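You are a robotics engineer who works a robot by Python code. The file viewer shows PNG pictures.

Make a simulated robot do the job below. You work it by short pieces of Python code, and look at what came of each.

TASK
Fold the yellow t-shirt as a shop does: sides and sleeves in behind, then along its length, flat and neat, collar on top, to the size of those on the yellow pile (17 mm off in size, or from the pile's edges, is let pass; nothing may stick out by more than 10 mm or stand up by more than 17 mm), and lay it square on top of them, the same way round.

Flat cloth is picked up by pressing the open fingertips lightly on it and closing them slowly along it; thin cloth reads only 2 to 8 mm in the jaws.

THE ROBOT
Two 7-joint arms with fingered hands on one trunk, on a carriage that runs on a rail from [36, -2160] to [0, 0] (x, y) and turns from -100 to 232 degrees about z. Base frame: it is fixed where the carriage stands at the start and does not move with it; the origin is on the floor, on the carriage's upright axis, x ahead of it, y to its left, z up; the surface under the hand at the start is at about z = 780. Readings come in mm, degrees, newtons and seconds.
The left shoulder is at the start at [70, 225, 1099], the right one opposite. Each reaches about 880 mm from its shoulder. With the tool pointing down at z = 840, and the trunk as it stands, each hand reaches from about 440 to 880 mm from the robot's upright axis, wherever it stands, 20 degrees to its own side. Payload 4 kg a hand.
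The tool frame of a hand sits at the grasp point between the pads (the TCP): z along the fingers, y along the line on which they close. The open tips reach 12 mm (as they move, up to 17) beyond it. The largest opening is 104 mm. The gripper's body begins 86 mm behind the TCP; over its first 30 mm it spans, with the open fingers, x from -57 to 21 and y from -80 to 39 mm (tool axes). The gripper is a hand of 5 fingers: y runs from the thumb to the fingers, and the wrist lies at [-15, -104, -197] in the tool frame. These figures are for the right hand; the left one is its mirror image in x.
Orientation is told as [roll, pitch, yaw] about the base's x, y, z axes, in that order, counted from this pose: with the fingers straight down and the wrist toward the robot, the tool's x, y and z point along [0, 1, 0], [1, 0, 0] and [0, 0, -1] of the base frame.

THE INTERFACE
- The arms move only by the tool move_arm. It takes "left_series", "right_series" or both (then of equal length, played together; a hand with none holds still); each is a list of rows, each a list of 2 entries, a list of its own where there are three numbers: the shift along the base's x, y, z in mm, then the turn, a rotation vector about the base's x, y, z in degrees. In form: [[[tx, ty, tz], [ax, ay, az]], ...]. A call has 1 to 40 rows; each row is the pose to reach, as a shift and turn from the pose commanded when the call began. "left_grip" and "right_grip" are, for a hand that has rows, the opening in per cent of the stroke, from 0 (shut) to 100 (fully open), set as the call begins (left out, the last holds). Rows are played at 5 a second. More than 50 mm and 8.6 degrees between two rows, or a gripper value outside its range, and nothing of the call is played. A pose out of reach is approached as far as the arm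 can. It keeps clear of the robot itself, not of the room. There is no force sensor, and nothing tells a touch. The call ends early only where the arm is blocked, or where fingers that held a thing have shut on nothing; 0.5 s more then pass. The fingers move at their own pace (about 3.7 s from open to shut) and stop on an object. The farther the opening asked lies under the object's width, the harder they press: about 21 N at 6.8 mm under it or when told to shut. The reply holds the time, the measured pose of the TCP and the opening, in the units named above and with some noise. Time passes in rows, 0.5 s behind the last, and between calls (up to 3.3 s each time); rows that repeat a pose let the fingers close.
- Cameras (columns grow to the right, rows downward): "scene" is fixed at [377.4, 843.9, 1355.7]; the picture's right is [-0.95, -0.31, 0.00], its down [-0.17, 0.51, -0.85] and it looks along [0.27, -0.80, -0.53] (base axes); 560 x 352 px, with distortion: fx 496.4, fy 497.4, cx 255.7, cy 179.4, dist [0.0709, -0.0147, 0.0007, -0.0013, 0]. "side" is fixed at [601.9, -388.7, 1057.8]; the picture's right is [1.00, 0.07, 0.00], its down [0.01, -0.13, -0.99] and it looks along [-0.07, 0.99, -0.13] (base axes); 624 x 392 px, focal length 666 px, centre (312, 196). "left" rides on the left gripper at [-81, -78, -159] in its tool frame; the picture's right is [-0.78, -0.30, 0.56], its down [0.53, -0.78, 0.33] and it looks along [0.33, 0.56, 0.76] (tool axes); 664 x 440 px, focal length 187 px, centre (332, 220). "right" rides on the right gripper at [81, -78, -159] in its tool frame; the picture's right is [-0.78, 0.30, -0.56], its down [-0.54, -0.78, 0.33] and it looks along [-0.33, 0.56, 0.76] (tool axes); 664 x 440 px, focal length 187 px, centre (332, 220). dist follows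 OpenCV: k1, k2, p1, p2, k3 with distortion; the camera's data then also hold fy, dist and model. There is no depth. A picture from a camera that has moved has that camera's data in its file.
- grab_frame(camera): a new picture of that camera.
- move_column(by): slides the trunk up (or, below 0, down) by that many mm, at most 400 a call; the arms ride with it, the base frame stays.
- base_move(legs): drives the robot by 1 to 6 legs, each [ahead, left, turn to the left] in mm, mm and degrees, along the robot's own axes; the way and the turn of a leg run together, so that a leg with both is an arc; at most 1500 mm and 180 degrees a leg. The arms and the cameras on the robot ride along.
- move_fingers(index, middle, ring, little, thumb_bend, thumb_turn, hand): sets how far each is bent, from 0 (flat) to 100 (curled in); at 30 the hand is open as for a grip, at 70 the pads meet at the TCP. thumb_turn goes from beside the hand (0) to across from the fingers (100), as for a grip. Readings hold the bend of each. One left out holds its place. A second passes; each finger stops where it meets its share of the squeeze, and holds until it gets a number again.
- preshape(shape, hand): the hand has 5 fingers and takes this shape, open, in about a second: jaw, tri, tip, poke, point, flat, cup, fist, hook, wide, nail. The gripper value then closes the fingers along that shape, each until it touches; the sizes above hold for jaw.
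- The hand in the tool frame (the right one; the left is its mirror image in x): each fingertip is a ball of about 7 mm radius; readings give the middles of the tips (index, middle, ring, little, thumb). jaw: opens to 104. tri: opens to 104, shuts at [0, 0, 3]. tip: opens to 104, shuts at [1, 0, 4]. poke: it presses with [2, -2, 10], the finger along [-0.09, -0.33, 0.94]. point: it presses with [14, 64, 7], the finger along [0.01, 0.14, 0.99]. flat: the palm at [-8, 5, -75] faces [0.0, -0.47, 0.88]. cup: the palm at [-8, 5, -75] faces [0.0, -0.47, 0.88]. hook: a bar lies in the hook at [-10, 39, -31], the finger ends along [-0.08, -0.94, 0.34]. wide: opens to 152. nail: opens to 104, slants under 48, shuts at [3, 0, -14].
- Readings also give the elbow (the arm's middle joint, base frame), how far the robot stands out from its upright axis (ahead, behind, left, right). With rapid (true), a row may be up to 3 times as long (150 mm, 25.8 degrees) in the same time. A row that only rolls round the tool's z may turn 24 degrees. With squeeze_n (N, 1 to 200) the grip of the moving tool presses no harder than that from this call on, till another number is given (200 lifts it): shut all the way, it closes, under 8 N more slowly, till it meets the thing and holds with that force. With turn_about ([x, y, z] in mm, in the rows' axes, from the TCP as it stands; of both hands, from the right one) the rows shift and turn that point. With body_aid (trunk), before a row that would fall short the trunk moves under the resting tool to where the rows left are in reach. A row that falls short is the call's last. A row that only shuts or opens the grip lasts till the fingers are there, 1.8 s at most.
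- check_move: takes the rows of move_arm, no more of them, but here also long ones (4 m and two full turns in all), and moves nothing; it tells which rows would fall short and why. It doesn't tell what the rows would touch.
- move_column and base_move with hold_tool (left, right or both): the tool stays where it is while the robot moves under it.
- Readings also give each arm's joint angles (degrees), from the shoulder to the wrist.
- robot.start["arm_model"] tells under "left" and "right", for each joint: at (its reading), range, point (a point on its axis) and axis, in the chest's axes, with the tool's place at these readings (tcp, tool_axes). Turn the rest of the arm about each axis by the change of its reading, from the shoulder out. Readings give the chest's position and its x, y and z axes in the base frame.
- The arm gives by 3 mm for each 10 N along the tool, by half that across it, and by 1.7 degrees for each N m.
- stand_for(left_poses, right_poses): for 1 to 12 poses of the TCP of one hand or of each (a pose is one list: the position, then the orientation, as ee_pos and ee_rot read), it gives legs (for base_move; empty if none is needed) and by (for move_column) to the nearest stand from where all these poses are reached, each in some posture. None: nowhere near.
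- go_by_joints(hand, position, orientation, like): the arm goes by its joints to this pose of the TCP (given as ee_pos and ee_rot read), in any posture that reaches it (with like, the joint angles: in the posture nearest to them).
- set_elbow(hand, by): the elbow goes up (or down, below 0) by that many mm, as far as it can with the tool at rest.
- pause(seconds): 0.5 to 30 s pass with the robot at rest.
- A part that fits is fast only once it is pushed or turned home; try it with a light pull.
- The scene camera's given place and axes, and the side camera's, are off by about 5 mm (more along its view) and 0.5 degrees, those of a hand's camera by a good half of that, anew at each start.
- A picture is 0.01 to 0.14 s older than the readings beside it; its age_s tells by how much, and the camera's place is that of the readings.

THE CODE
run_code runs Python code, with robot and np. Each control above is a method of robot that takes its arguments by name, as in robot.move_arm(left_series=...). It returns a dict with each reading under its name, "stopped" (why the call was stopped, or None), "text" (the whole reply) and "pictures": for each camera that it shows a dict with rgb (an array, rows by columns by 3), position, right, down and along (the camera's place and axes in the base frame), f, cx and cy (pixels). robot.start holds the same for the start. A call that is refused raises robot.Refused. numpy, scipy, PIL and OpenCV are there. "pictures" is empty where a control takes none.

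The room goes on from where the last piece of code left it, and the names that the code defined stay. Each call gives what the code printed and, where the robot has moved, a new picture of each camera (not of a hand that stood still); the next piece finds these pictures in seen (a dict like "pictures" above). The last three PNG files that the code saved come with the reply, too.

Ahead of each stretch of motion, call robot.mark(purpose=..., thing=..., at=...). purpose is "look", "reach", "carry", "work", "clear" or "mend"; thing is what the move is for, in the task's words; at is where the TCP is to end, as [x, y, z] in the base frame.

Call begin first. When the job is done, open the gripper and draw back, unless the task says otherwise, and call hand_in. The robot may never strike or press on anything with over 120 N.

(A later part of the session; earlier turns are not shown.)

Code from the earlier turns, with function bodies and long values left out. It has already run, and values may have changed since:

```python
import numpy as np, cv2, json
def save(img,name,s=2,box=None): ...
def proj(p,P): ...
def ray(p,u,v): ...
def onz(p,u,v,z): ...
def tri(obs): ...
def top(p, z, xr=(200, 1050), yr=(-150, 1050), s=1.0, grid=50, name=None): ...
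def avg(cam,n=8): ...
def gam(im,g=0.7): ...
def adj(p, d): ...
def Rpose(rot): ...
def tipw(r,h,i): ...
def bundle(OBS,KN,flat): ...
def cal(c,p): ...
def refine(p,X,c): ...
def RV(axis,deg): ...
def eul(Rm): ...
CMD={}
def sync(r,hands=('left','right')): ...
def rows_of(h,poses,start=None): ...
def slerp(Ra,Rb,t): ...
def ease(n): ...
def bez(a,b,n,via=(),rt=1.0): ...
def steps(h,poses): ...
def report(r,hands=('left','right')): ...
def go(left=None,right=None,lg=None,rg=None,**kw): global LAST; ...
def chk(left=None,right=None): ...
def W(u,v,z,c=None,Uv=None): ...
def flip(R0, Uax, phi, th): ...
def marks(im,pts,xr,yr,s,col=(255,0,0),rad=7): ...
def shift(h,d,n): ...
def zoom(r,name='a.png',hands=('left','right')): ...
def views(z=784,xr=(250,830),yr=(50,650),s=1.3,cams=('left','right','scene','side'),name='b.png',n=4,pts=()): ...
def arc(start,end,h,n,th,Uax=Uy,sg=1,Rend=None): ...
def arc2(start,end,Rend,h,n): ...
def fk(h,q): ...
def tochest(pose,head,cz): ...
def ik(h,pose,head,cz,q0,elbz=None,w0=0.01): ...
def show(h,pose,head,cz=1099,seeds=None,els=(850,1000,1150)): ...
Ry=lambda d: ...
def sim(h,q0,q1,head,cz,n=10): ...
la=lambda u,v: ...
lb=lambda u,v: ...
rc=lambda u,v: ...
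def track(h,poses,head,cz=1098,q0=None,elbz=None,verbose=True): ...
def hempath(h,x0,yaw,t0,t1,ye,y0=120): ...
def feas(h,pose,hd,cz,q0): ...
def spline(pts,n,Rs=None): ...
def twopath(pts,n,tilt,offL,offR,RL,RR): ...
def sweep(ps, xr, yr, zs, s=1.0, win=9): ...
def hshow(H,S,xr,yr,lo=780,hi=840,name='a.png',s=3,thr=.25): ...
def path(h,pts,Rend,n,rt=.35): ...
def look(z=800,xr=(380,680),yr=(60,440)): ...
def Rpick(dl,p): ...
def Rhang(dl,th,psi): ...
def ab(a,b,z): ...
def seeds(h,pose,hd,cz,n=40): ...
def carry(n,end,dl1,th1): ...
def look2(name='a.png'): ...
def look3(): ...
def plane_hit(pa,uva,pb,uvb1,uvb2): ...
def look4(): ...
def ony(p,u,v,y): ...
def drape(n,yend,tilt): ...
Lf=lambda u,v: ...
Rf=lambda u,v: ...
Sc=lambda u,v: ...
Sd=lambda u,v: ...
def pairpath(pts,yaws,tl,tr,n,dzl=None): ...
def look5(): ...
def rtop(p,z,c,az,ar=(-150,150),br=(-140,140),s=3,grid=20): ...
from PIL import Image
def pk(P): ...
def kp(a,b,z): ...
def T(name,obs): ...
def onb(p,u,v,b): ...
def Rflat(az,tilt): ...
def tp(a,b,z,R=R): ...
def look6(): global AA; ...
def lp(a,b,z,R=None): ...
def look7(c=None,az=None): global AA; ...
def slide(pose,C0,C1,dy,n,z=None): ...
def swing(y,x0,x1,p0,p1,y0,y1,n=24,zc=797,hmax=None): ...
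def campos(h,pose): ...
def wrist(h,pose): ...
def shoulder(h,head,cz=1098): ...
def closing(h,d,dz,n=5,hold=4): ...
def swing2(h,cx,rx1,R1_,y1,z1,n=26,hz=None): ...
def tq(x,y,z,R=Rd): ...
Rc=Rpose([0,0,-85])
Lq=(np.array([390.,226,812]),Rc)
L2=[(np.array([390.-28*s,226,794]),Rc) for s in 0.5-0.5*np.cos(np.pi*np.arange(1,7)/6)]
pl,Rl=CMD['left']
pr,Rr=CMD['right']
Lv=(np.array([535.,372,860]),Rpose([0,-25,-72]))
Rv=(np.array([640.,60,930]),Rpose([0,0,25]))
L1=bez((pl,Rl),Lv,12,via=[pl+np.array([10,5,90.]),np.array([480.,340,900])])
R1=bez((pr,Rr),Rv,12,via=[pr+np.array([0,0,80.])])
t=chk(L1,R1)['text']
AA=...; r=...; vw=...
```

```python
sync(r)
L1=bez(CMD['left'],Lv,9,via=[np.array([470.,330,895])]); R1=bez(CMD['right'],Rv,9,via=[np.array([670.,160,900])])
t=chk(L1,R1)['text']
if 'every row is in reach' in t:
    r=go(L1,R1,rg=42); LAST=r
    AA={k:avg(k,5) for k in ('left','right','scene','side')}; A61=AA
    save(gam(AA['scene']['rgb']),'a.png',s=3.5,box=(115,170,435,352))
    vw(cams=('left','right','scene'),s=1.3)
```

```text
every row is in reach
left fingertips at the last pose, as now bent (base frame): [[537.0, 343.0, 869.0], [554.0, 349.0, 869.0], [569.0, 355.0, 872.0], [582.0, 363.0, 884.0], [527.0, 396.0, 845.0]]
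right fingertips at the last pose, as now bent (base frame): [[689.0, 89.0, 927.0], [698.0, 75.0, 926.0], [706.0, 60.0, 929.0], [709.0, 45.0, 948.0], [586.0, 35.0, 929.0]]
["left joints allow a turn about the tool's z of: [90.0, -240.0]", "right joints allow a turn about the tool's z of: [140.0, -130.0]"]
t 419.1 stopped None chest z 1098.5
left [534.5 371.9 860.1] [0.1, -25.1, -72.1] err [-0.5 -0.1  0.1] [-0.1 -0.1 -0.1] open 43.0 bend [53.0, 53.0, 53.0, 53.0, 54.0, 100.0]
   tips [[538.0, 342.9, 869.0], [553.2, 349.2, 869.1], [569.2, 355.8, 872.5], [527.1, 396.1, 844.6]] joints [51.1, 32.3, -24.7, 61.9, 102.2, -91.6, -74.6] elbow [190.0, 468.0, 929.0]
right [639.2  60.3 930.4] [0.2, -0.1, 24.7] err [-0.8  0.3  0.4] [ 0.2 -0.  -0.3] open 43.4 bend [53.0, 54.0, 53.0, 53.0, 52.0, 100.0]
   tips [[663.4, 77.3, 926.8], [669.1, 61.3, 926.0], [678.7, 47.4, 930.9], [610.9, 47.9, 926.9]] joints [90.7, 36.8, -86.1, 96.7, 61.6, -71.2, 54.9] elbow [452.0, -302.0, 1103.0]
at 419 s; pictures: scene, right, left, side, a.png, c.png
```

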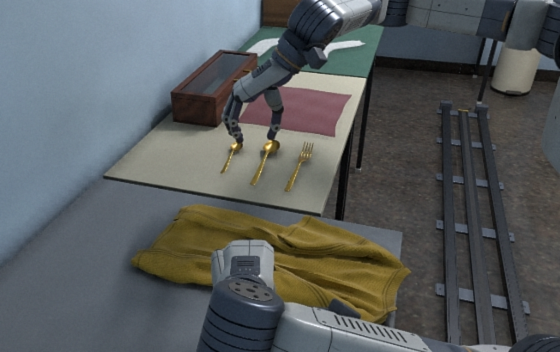

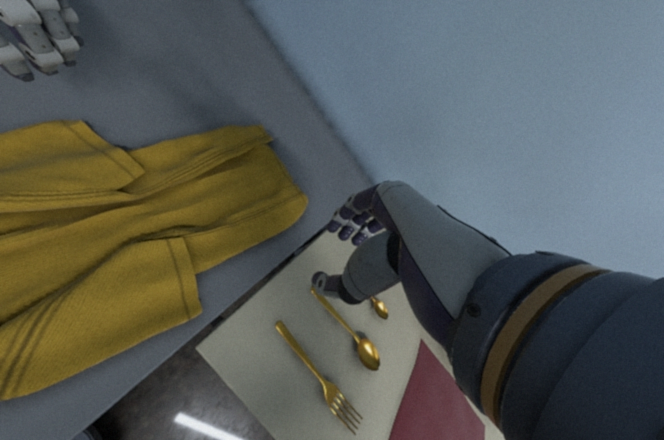

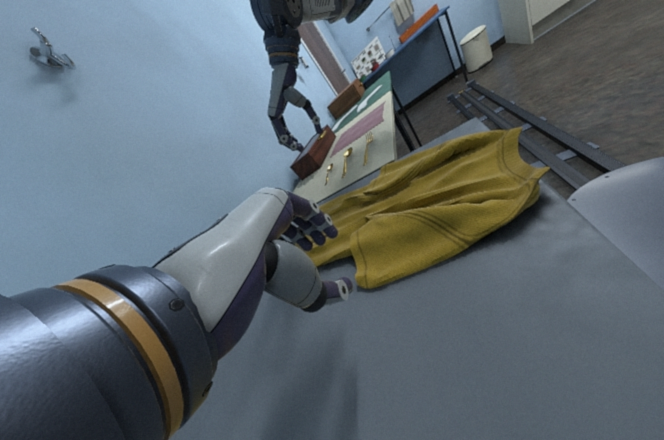

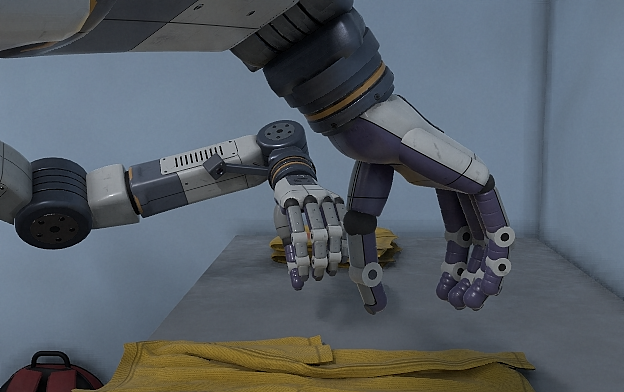

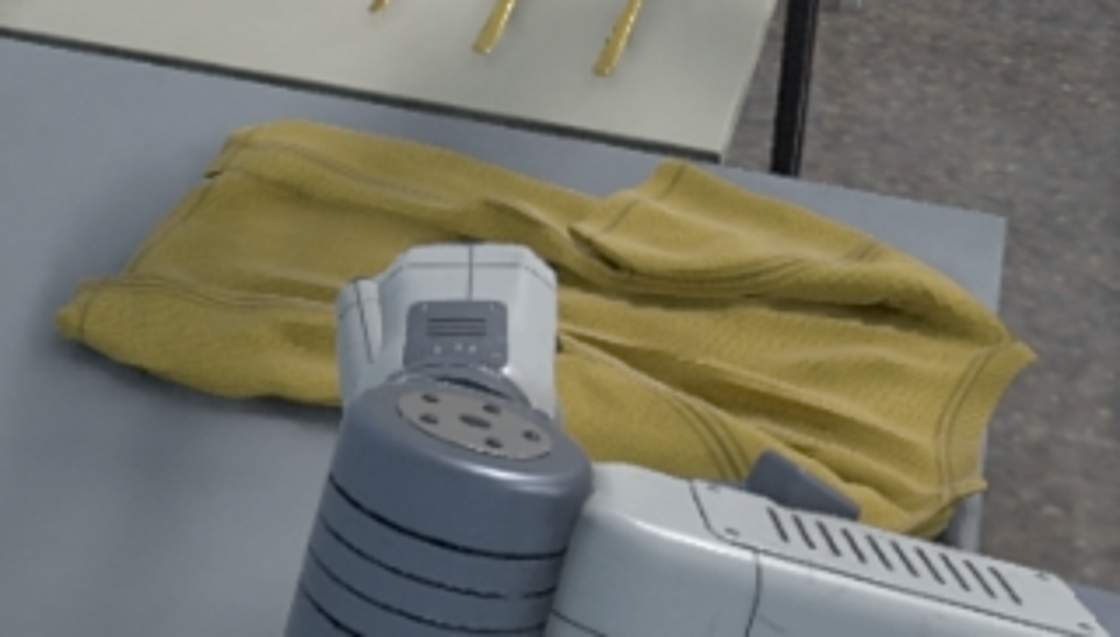

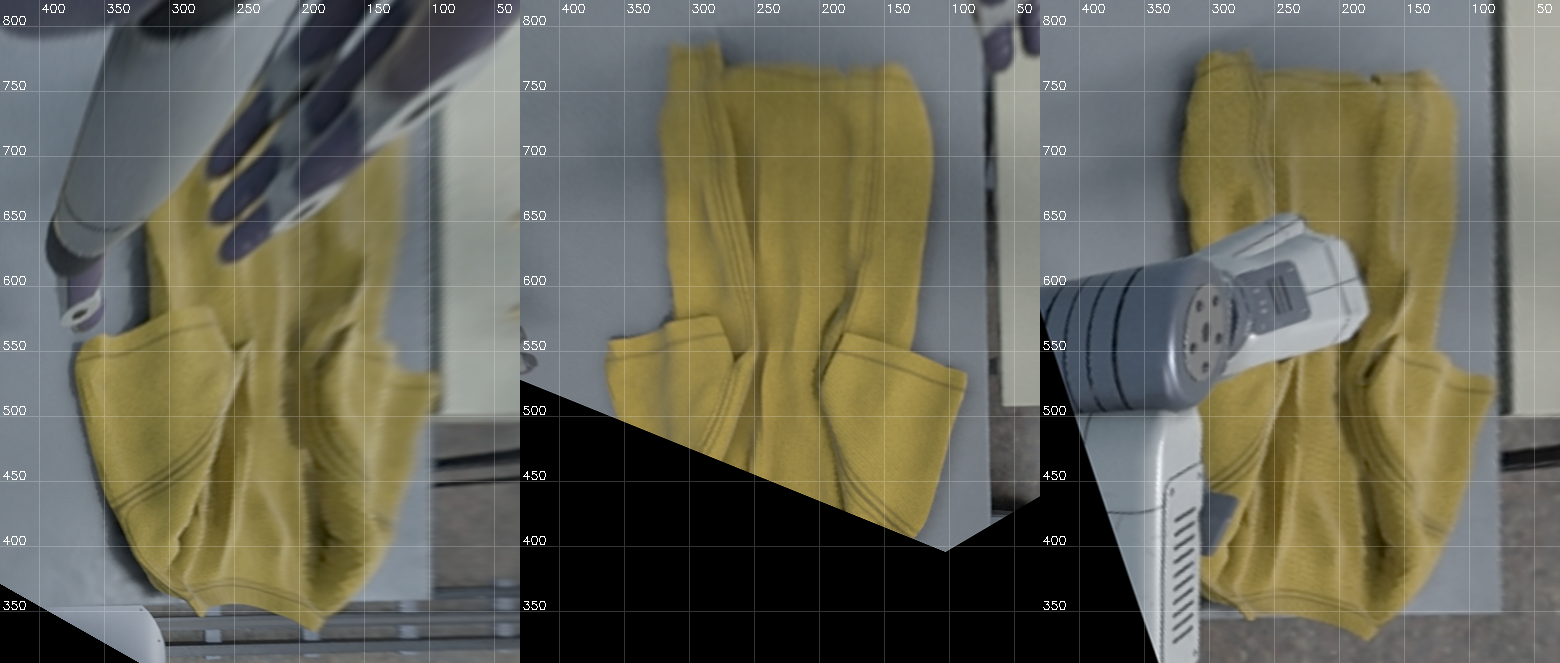

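```python
RLc=Rpose([0,-3,-80]); RRc=Rpose([0,-2,75])
Lq=(np.array([533.,350,806]),RLc); Rq=(np.array([511.,103,804]),RRc)
L1=bez(CMD['left'],Lq,13,via=[np.array([533.,352,845])],rt=0.8); R1=bez(CMD['right'],Rq,13,via=[np.array([520.,98,880])],rt=0.9)
L1+=[(np.array([533.,350,z]),RLc) for z in (799,795.5,794.5)]; R1+=[(np.array([511.,103,z]),RRc) for z in (797,793.5,792.5)]
t=chk(L1,R1)['text']
if 'every row is in reach' in t:
    r=go(L1,R1,lg=36,rg=30); LAST=r
    def look9():
        global AA
        AA={k:avg(k,3) for k in ('left','right','scene','side')}
        im=np.concatenate([gam(AA['left']['rgb'])[160:340,250:470],gam(AA['right']['rgb'])[160:340,195:415]],1)
        save(im,'c.png',s=3.2)
    look9()
```

```text
every row is in reach
left fingertips at the last pose, as now bent (base frame): [[532.0, 320.0, 792.0], [548.0, 323.0, 792.0], [565.0, 326.0, 796.0], [579.0, 327.0, 808.0], [527.0, 378.0, 790.0]]
right fingertips at the last pose, as now bent (base frame): [[513.0, 133.0, 790.0], [529.0, 127.0, 790.0], [546.0, 125.0, 794.0], [561.0, 122.0, 806.0], [503.0, 74.0, 789.0]]
["left joints allow a turn about the tool's z of: [90.0, -150.0]", "right joints allow a turn about the tool's z of: [160.0, -170.0]"]
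t 422.6 stopped None chest z 1098.5
left [533.  350.3 795. ] [0.3, -3.1, -79.9] err [0.  0.3 0.5] [-0.  -0.3  0.1] open 38.4 bend [55.0, 56.0, 56.0, 56.0, 54.0, 100.0]
   tips [[531.1, 323.3, 793.0], [548.9, 326.8, 794.0], [565.1, 329.0, 797.1], [528.3, 376.4, 792.2]] joints [54.2, 29.2, -37.5, 64.5, 86.7, -92.1, -74.6] elbow [211.0, 454.0, 934.0]
right [511.  102.7 792.8] [0.0, -2.0, 75.1] err [ 0.  -0.3  0.3] [-0.  -0.   0.1] open 31.3 bend [58.0, 58.0, 58.0, 58.0, 58.0, 100.0]
   tips [[510.7, 126.8, 789.8], [527.4, 122.3, 791.0], [542.3, 118.1, 793.2], [504.6, 79.9, 788.5]] joints [77.2, 39.6, -93.3, 105.9, 69.9, -43.3, 11.6] elbow [440.0, -320.0, 1035.9]
at 423 s; pictures: scene, right, left, side, c.png
```

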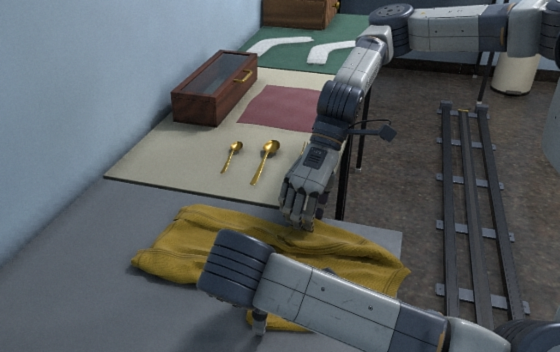

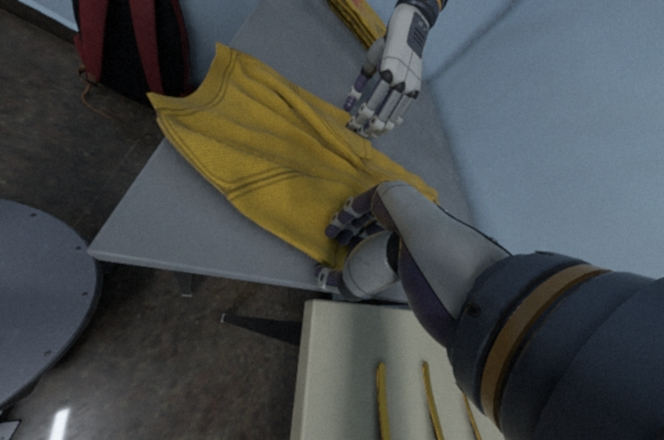

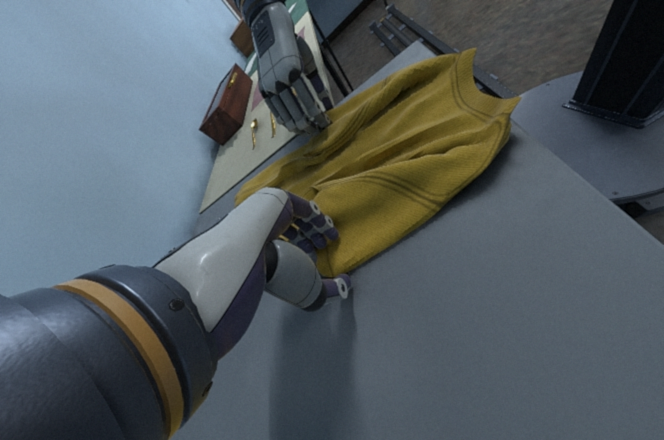

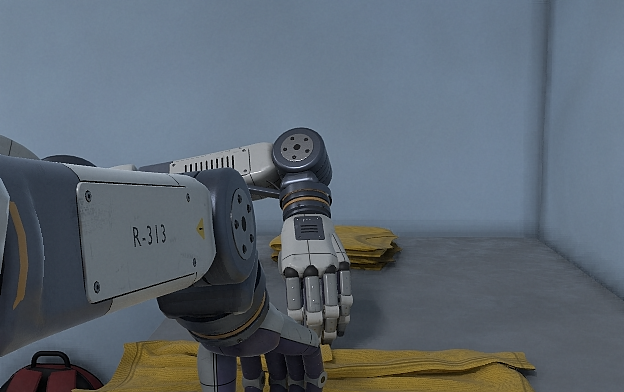

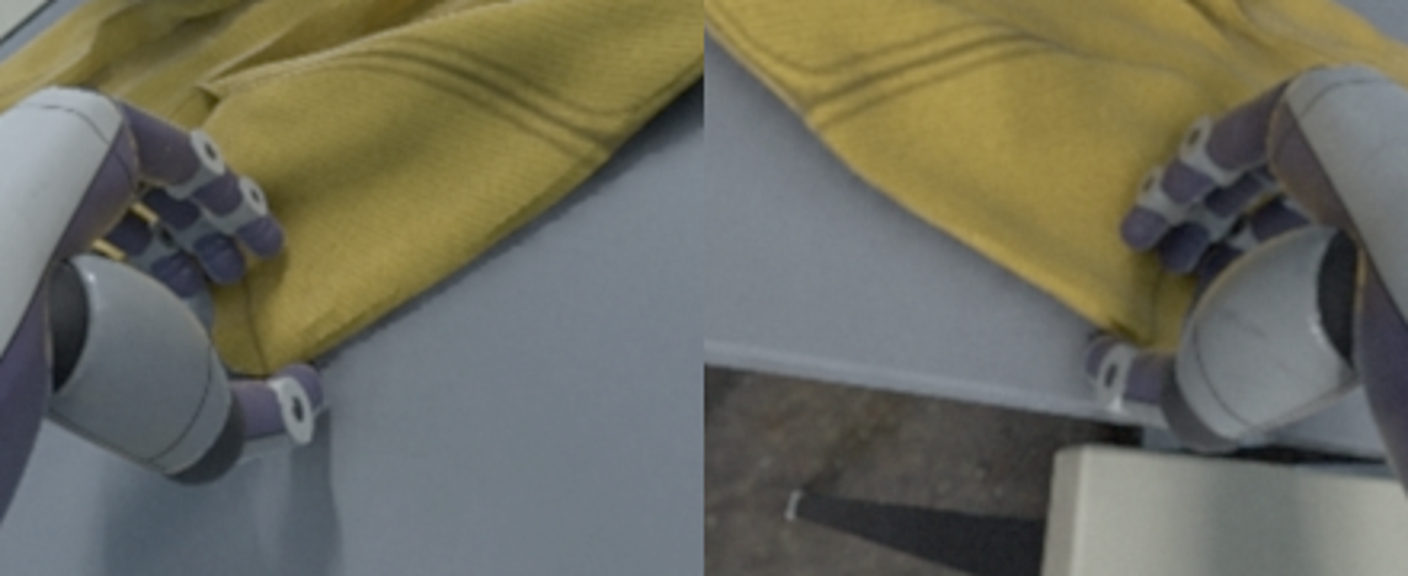

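```python
pl,Rl=CMD['left']; pr,Rr=CMD['right']
r=go([(pl,Rl)]*8,[(pr,Rr)]*8,lg=0,rg=0)
robot.mark(purpose='work',thing='yellow t-shirt, sleeves',at=[489,178,803])
Lend=(np.array([489.,178,802]),Rpose([0,5,-100]))
Rhold=(np.array([476.,56,876]),Rpose([0,-28,80]))
Ls=bez((pl,Rl),Lend,17,via=[np.array([525.,352,890]),np.array([492.,235,915])])
Rs=bez((pr,Rr),Rhold,9,via=[np.array([503.,100,850])]); Rs+=[Rs[-1]]*8
t=chk(Ls,Rs)['text']
for p,_ in Ls[::2]: print(np.round(p))
r=go(Ls[:5],Rs[:5]); LAST=r
look9()
```

```text
["left joints allow a turn about the tool's z of: [90.0, -150.0]", "right joints allow a turn about the tool's z of: [160.0, -170.0]"]
t 426.2 stopped None chest z 1098.5
left [532.5 349.9 795.8] [0.3, -3.1, -79.9] err [-0.5 -0.1  1.3] [-0.  -0.3  0.1] open 0.0 bend [68.0, 71.0, 72.0, 72.0, 70.0, 100.0]
   tips [[526.5, 344.7, 791.0], [544.3, 350.7, 792.3], [560.1, 354.5, 796.1], [530.3, 356.6, 792.4]] joints [54.1, 29.3, -37.5, 64.7, 86.7, -92.1, -74.5] elbow [210.0, 454.0, 934.0]
right [510.7 102.5 793.4] [0.0, -1.9, 75.1] err [-0.3 -0.5  0.9] [-0.1  0.   0.1] open 0.0 bend [69.0, 71.0, 72.0, 72.0, 70.0, 100.0]
   tips [[504.1, 108.2, 789.0], [522.0, 104.8, 789.3], [538.4, 95.5, 792.7], [509.6, 97.1, 790.3]] joints [77.2, 39.6, -93.3, 105.9, 70.0, -43.4, 11.7] elbow [440.0, -320.0, 1037.0]
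every row is in reach
left fingertips at the last pose, as now bent (base frame): [[481.0, 176.0, 797.0], [499.0, 175.0, 798.0], [516.0, 173.0, 802.0], [530.0, 167.0, 814.0], [489.0, 185.0, 800.0]]
right fingertips at the last pose, as now bent (base frame): [[469.0, 62.0, 874.0], [487.0, 60.0, 875.0], [504.0, 52.0, 875.0], [518.0, 45.0, 888.0], [476.0, 52.0, 871.0]]
[532. 350. 804.]
[529. 345. 828.]
[523. 332. 852.]
[515. 309. 870.]
[507. 278. 877.]
[499. 245. 870.]
[493. 215. 851.]
[490. 192. 826.]
[489. 178. 802.]
["left joints allow a turn about the tool's z of: [100.0, -140.0]", "right joints allow a turn about the tool's z of: [150.0, 0.0]"]
t 427.7 stopped None chest z 1098.5
left [522.8 332.  852.5] [0.0, -0.8, -85.2] err [-0.3  0.2  0.4] [ 0.2  0.3 -0.2] open 0.0 bend [68.0, 71.0, 72.0, 72.0, 70.0, 100.0]
   tips [[516.3, 327.6, 847.6], [534.6, 331.8, 848.9], [550.6, 335.4, 853.2], [521.2, 339.0, 849.4]] joints [58.6, 29.0, -38.0, 70.3, 87.8, -99.0, -69.8] elbow [223.0, 456.0, 954.0]
right [495.6  85.6 848.2] [0.1, -16.5, 77.7] err [-0.1 -0.7  0.4] [-0.3 -0.1 -0.1] open 0.0 bend [69.0, 71.0, 72.0, 72.0, 70.0, 100.0]
   tips [[488.9, 92.0, 844.9], [506.9, 89.3, 845.5], [523.6, 80.0, 847.6], [494.9, 81.1, 843.8]] joints [75.0, 51.2, -88.6, 116.3, 71.8, -31.6, 6.6] elbow [409.0, -382.0, 1040.0]
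at 428 s; pictures: scene, right, left, side, c.png
```

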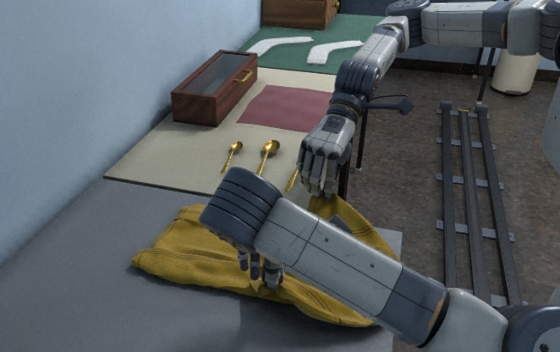

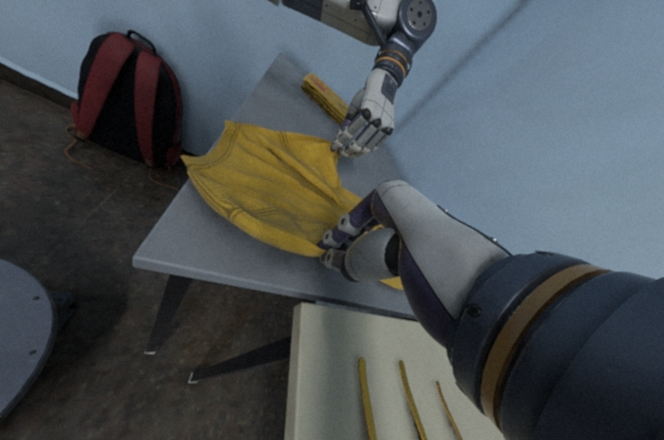

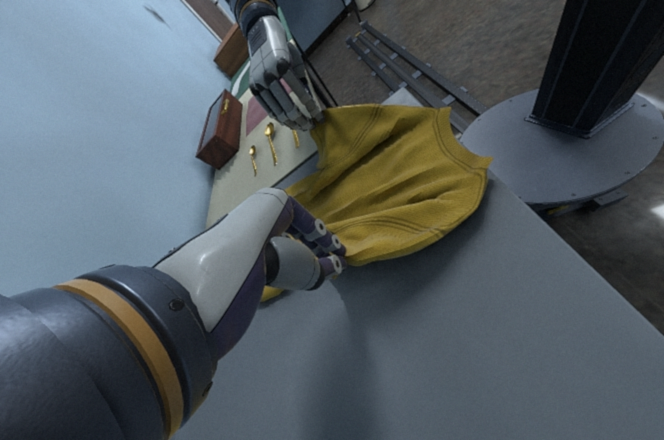

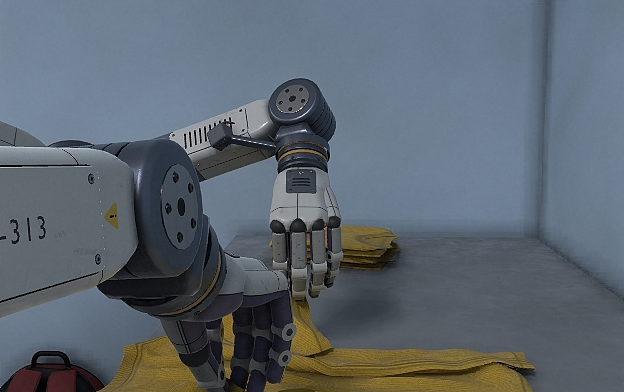

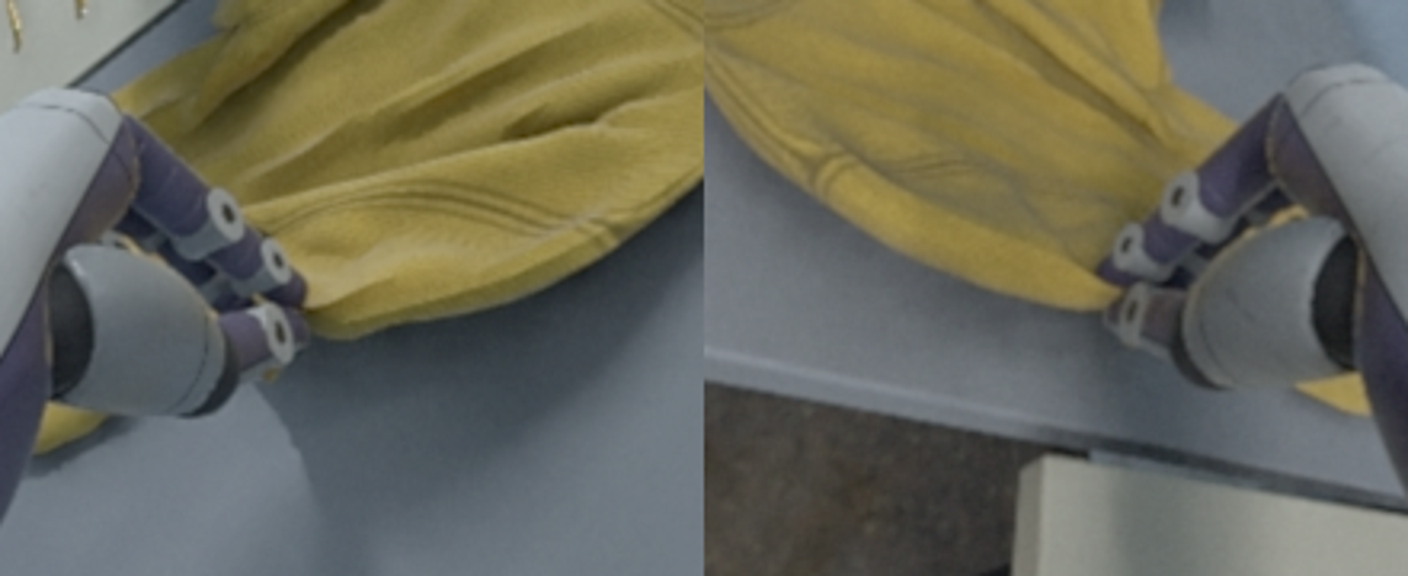

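```python
Ls2=bez(CMD['left'],Lend,14,via=[np.array([505.,310,925]),np.array([488.,205,895])])
Rs2=bez(CMD['right'],Rhold,5); Rs2+=[Rs2[-1]]*9
t=chk(Ls2,Rs2)['text']
r=go(Ls2,Rs2); LAST=r
look9()
save(gam(AA['scene']['rgb']),'a.png',s=3.5,box=(115,170,435,352))
vw(cams=('left','right','scene'),s=1.3,name='b.png')
```

```text
every row is in reach
left fingertips at the last pose, as now bent (base frame): [[481.0, 176.0, 797.0], [499.0, 175.0, 798.0], [516.0, 174.0, 802.0], [530.0, 167.0, 814.0], [489.0, 185.0, 800.0]]
right fingertips at the last pose, as now bent (base frame): [[469.0, 62.0, 874.0], [487.0, 60.0, 875.0], [504.0, 52.0, 875.0], [518.0, 45.0, 888.0], [476.0, 52.0, 871.0]]
["left joints allow a turn about the tool's z of: [120.0, -140.0]", "right joints allow a turn about the tool's z of: [0.0, 0.0]"]
t 431.0 stopped None chest z 1098.5
left [488.5 178.2 802.5] [0.1, 4.7, -100.1] err [-0.5  0.2  0.5] [-0.3 -0.  -0.1] open 0.0 bend [67.0, 71.0, 72.0, 72.0, 70.0, 100.0]
   tips [[481.2, 176.1, 797.2], [499.9, 175.4, 798.8], [516.2, 174.3, 803.3], [488.8, 185.7, 800.1]] joints [54.2, 18.9, -49.4, 83.2, 81.5, -95.5, -63.9] elbow [244.0, 401.0, 918.0]
right [476.5  55.8 876.4] [0.0, -28.1, 79.8] err [ 0.5 -0.2  0.4] [ 0.1 -0.  -0.2] open 0.0 bend [69.0, 71.0, 72.0, 72.0, 70.0, 100.0]
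   tips [[469.7, 62.5, 874.2], [487.8, 60.3, 875.0], [504.8, 51.3, 875.9], [476.2, 52.2, 871.2]] joints [73.3, 62.2, -89.3, 122.8, 83.8, -17.6, -8.7] elbow [369.0, -433.0, 1048.0]
at 433 s; pictures: scene, right, left, side, c.png, a.png, b.png
```

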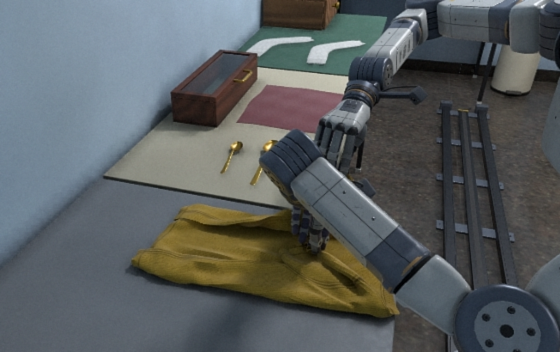

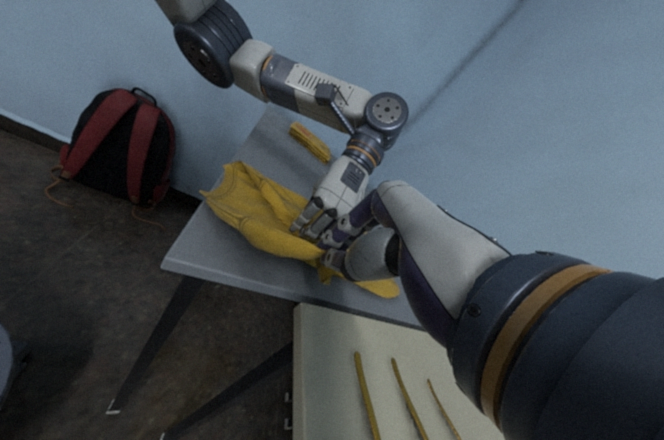

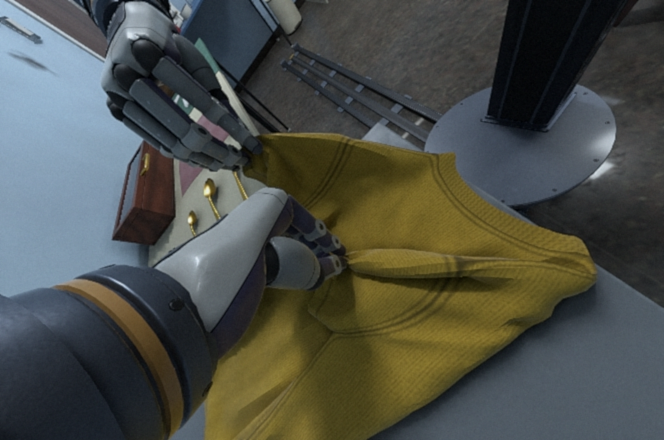

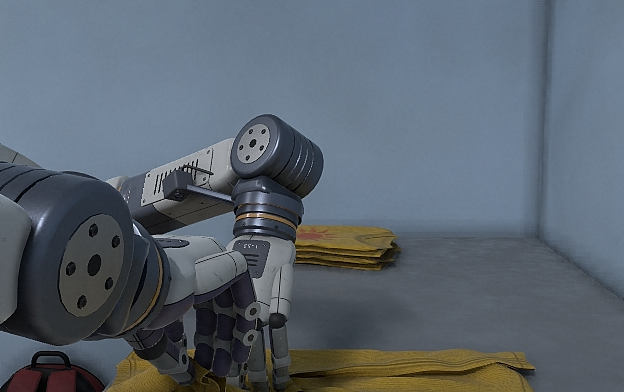

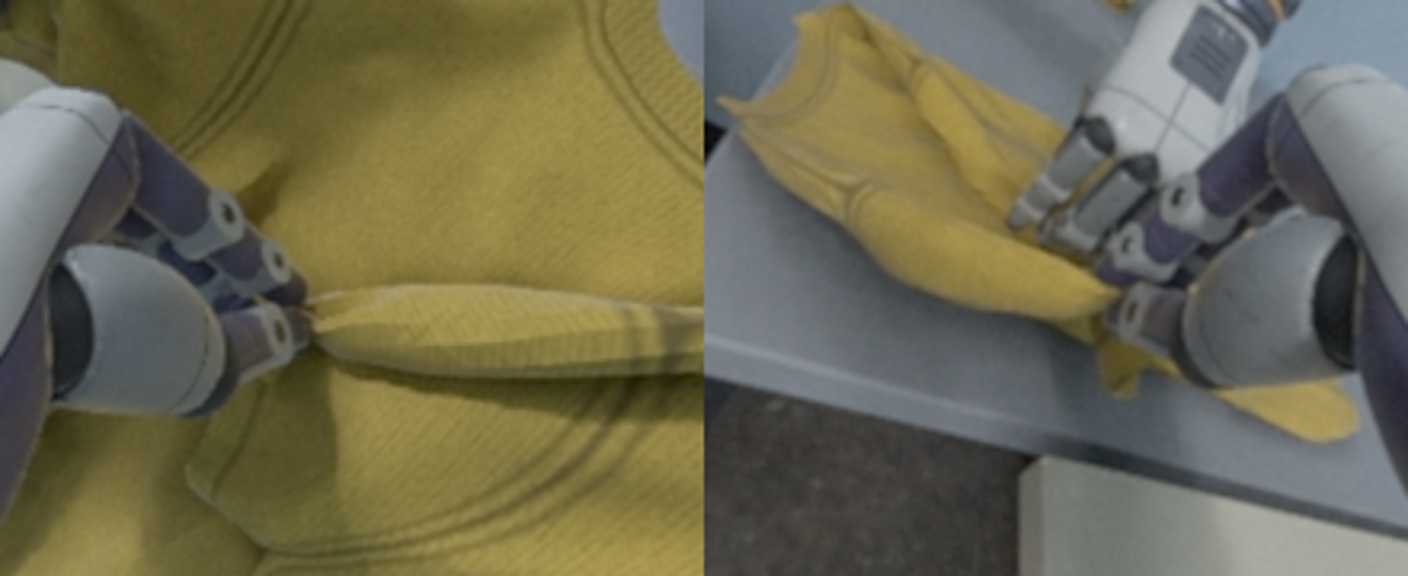

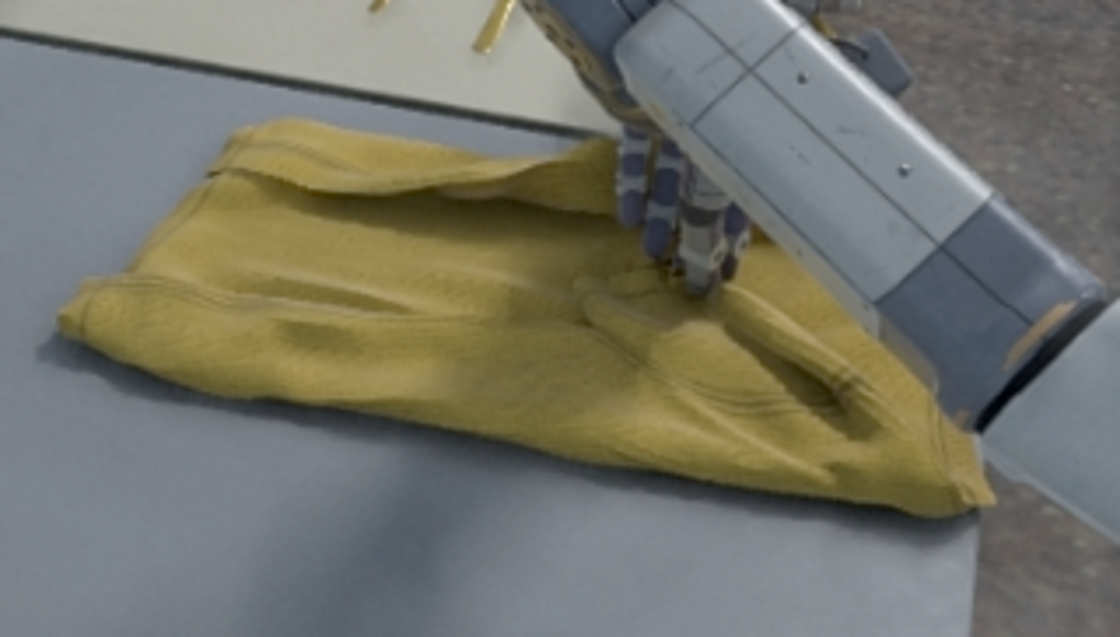

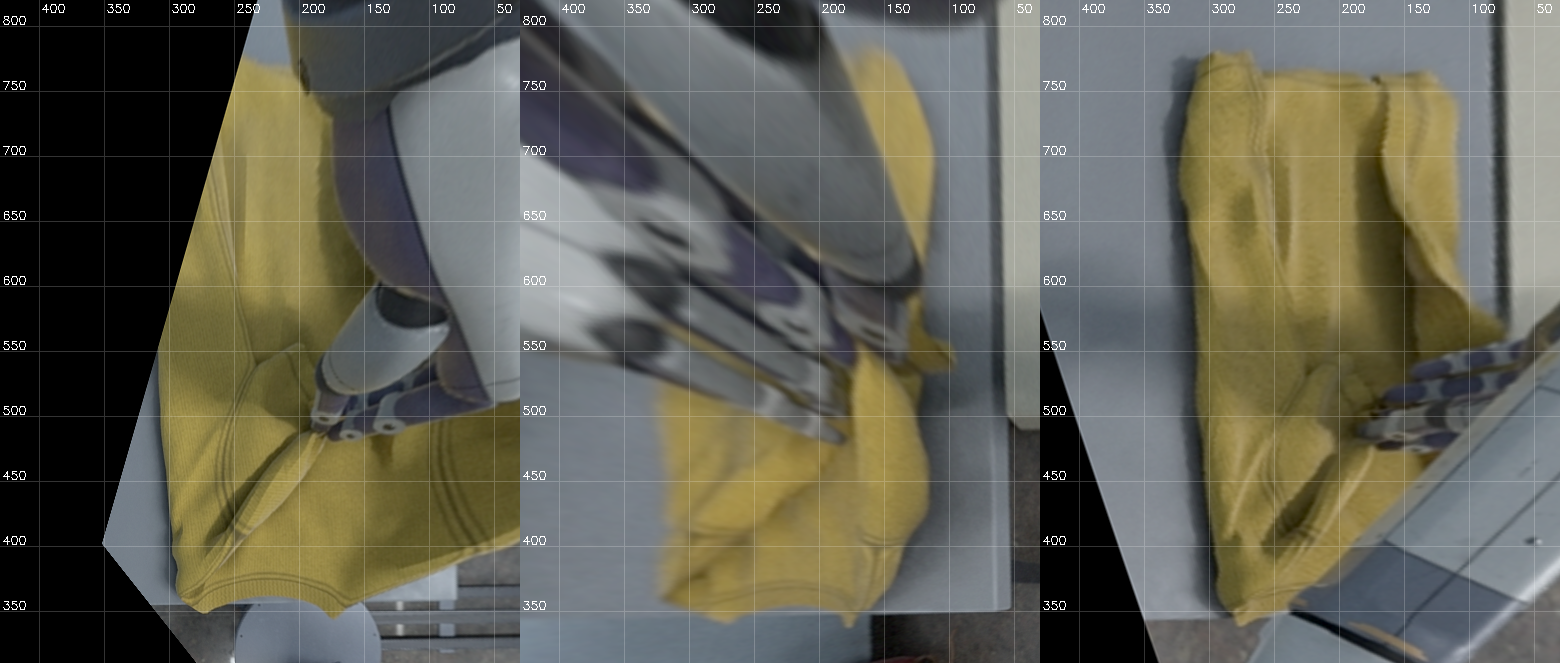

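```python
pl,Rl=CMD['left']
Ra=Rpose([0,0,-108]); Rb=Rpose([0,-12,-112])
L1=bez((pl,Rl),(np.array([479.,181,801]),Ra),3)
r=go(L1,None)
L2=[(np.array([479.,181,801]),Ra)]*3+bez((np.array([479.,181,801]),Ra),(np.array([462.,153,804]),Rb),5)
Lv=(np.array([560.,385,900]),Rpose([0,-8,-50]))
L3=bez(L2[-1],Lv,13,via=[np.array([465.,165,880]),np.array([500.,290,910])])
t=chk(L2+L3,None)['text']
r=go(L2+L3,None,lg=26); LAST=r
look9()
save(gam(AA['scene']['rgb']),'a.png',s=3.5,box=(115,170,435,352))
vw(cams=('left','right','scene'),s=1.3,name='c.png')
```

```text
["left joints allow a turn about the tool's z of: [110.0, -140.0]"]
t 435.6 stopped None chest z 1098.5
left [478.6 180.7 801.7] [0.1, -0.1, -108.0] err [-0.4 -0.3  0.7] [-0.1 -0.1  0. ] open 0.0 bend [67.0, 71.0, 72.0, 72.0, 70.0, 100.0]
   tips [[470.4, 177.7, 796.0], [489.4, 176.0, 798.1], [505.6, 173.1, 802.4], [479.9, 187.9, 798.7]] joints [53.7, 19.0, -48.2, 80.7, 86.8, -98.6, -72.7] elbow [242.0, 401.0, 916.0]
every row is in reach
left fingertips at the last pose, as now bent (base frame): [[558.0, 376.0, 896.0], [569.0, 391.0, 896.0], [580.0, 404.0, 900.0], [593.0, 412.0, 912.0], [555.0, 389.0, 896.0]]
["left joints allow a turn about the tool's z of: [70.0, -220.0]"]
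t 441.2 stopped None chest z 1098.2
left [559.6 384.9 900.3] [0.0, -8.1, -50.1] err [-0.4 -0.1  0.3] [-0.1 -0.1 -0.1] open 27.8 bend [59.0, 59.0, 60.0, 60.0, 60.0, 100.0]
   tips [[569.4, 364.6, 899.5], [581.7, 374.9, 898.8], [593.4, 386.2, 902.7], [545.3, 401.5, 895.0]] joints [56.5, 35.8, -30.9, 75.6, 83.7, -83.0, -43.7] elbow [191.0, 485.0, 957.0]
at 443 s; pictures: scene, left, side, a.png, c.png
```

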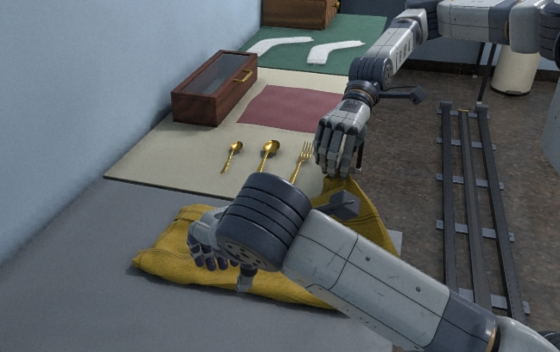

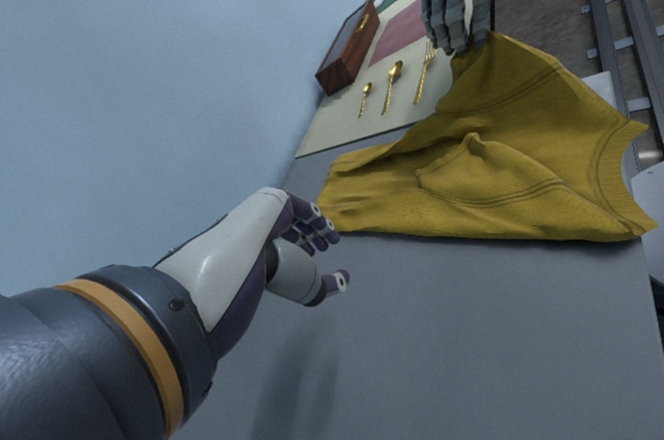

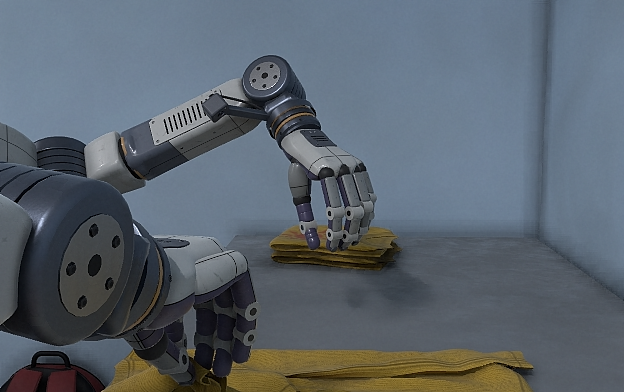

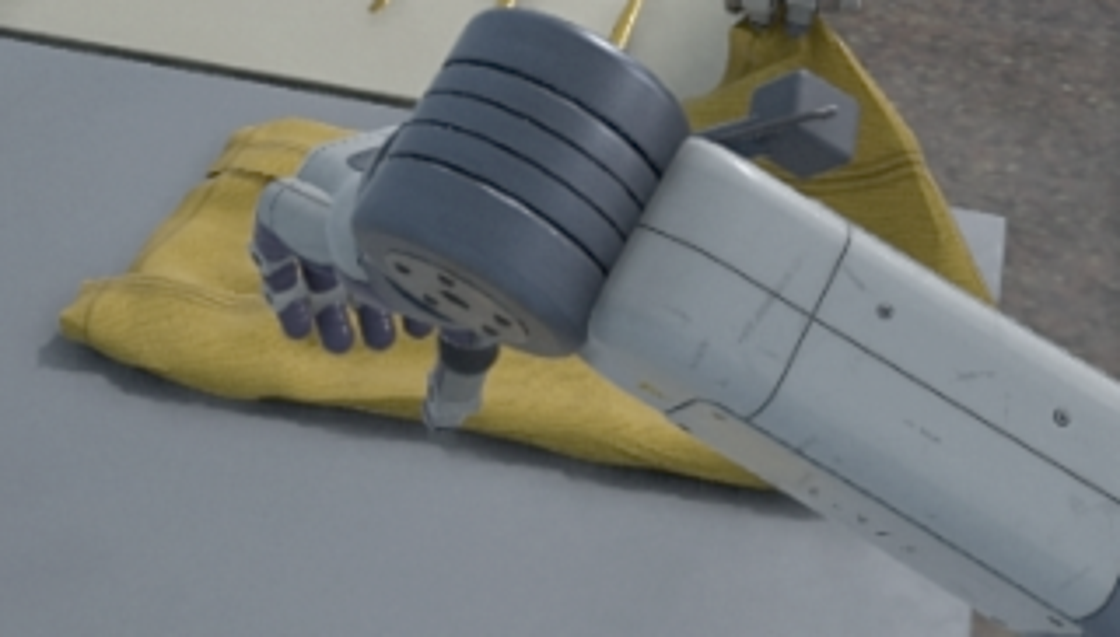

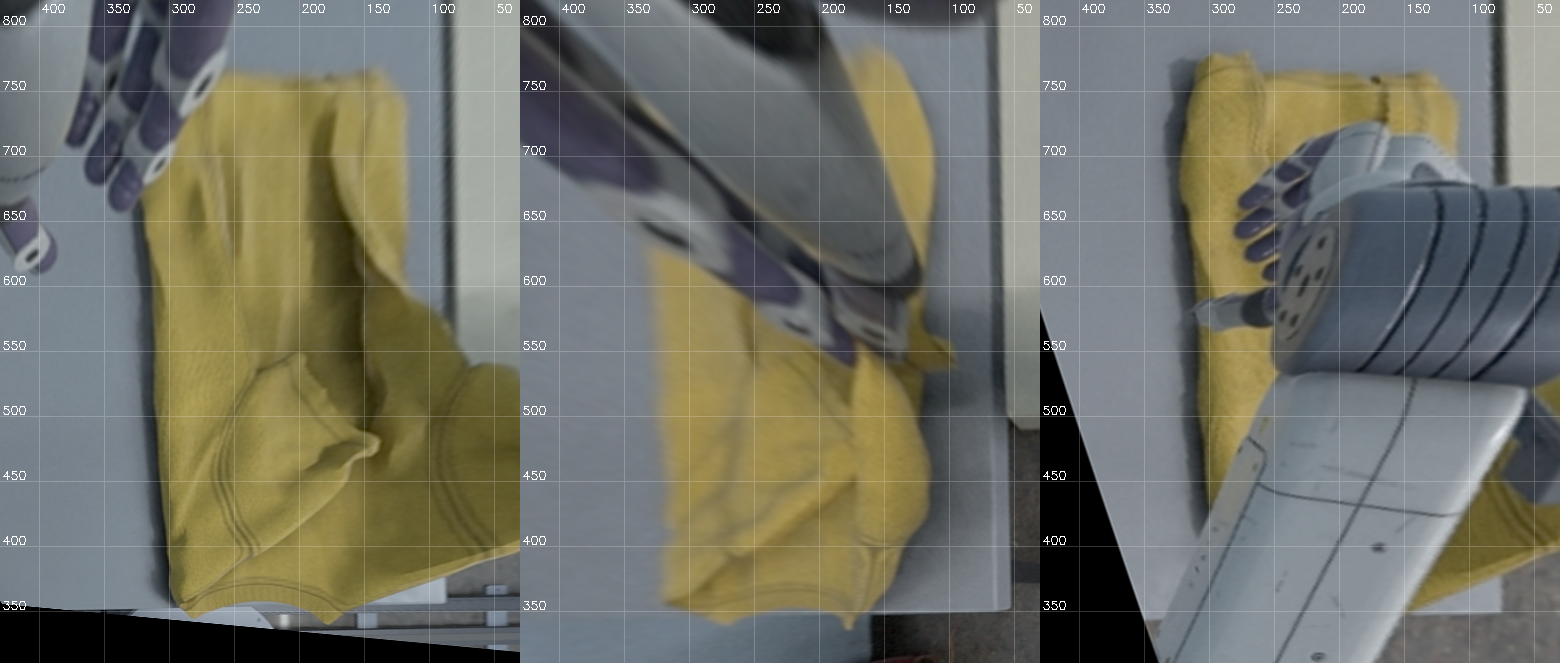

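```python
Rend=(np.array([463.,253,806]),Rpose([0,8,105]))
Rs3=bez(CMD['right'],Rend,16,via=[np.array([472.,115,935]),np.array([464.,235,900])])
for p,_ in Rs3[1::2]: print(np.round(p), np.round(np.hypot(p[1]-133,p[2]-785)))
t=chk(None,Rs3)['text']
robot.mark(purpose='work',thing='yellow t-shirt, right sleeve',at=[463,253,806])
r=go(None,Rs3); LAST=r
look9()
save(gam(AA['scene']['rgb']),'a.png',s=3.5,box=(115,170,435,352))
vw(cams=('left','right','scene'),s=1.3,name='c.png')
```

```text
[475.  72. 889.] 120.0
[473.  98. 901.] 121.0
[471. 132. 905.] 120.0
[468. 170. 898.] 119.0
[466. 204. 881.] 120.0
[464. 231. 856.] 121.0
[463. 246. 828.] 121.0
[463. 253. 806.] 122.0
every row is in reach
right fingertips at the last pose, as now bent (base frame): [[454.0, 253.0, 802.0], [471.0, 260.0, 801.0], [490.0, 260.0, 805.0], [503.0, 268.0, 818.0], [465.0, 247.0, 804.0]]
["right joints allow a turn about the tool's z of: [140.0, -60.0]"]
t 446.8 stopped None chest z 1098.7
right [462.4 252.5 806.7] [0.0, 8.0, 104.9] err [-0.6 -0.5  0.7] [ 0.   0.  -0.1] open 0.0 bend [69.0, 70.0, 72.0, 72.0, 70.0, 100.0]
   tips [[454.0, 253.4, 801.7], [471.2, 259.4, 801.7], [490.0, 260.0, 806.0], [465.1, 247.1, 805.0]] joints [83.3, 7.8, -94.9, 78.6, 95.0, -55.7, -21.8] elbow [460.0, -133.0, 1057.0]
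at 449 s; pictures: scene, right, side, a.png, c.png
```

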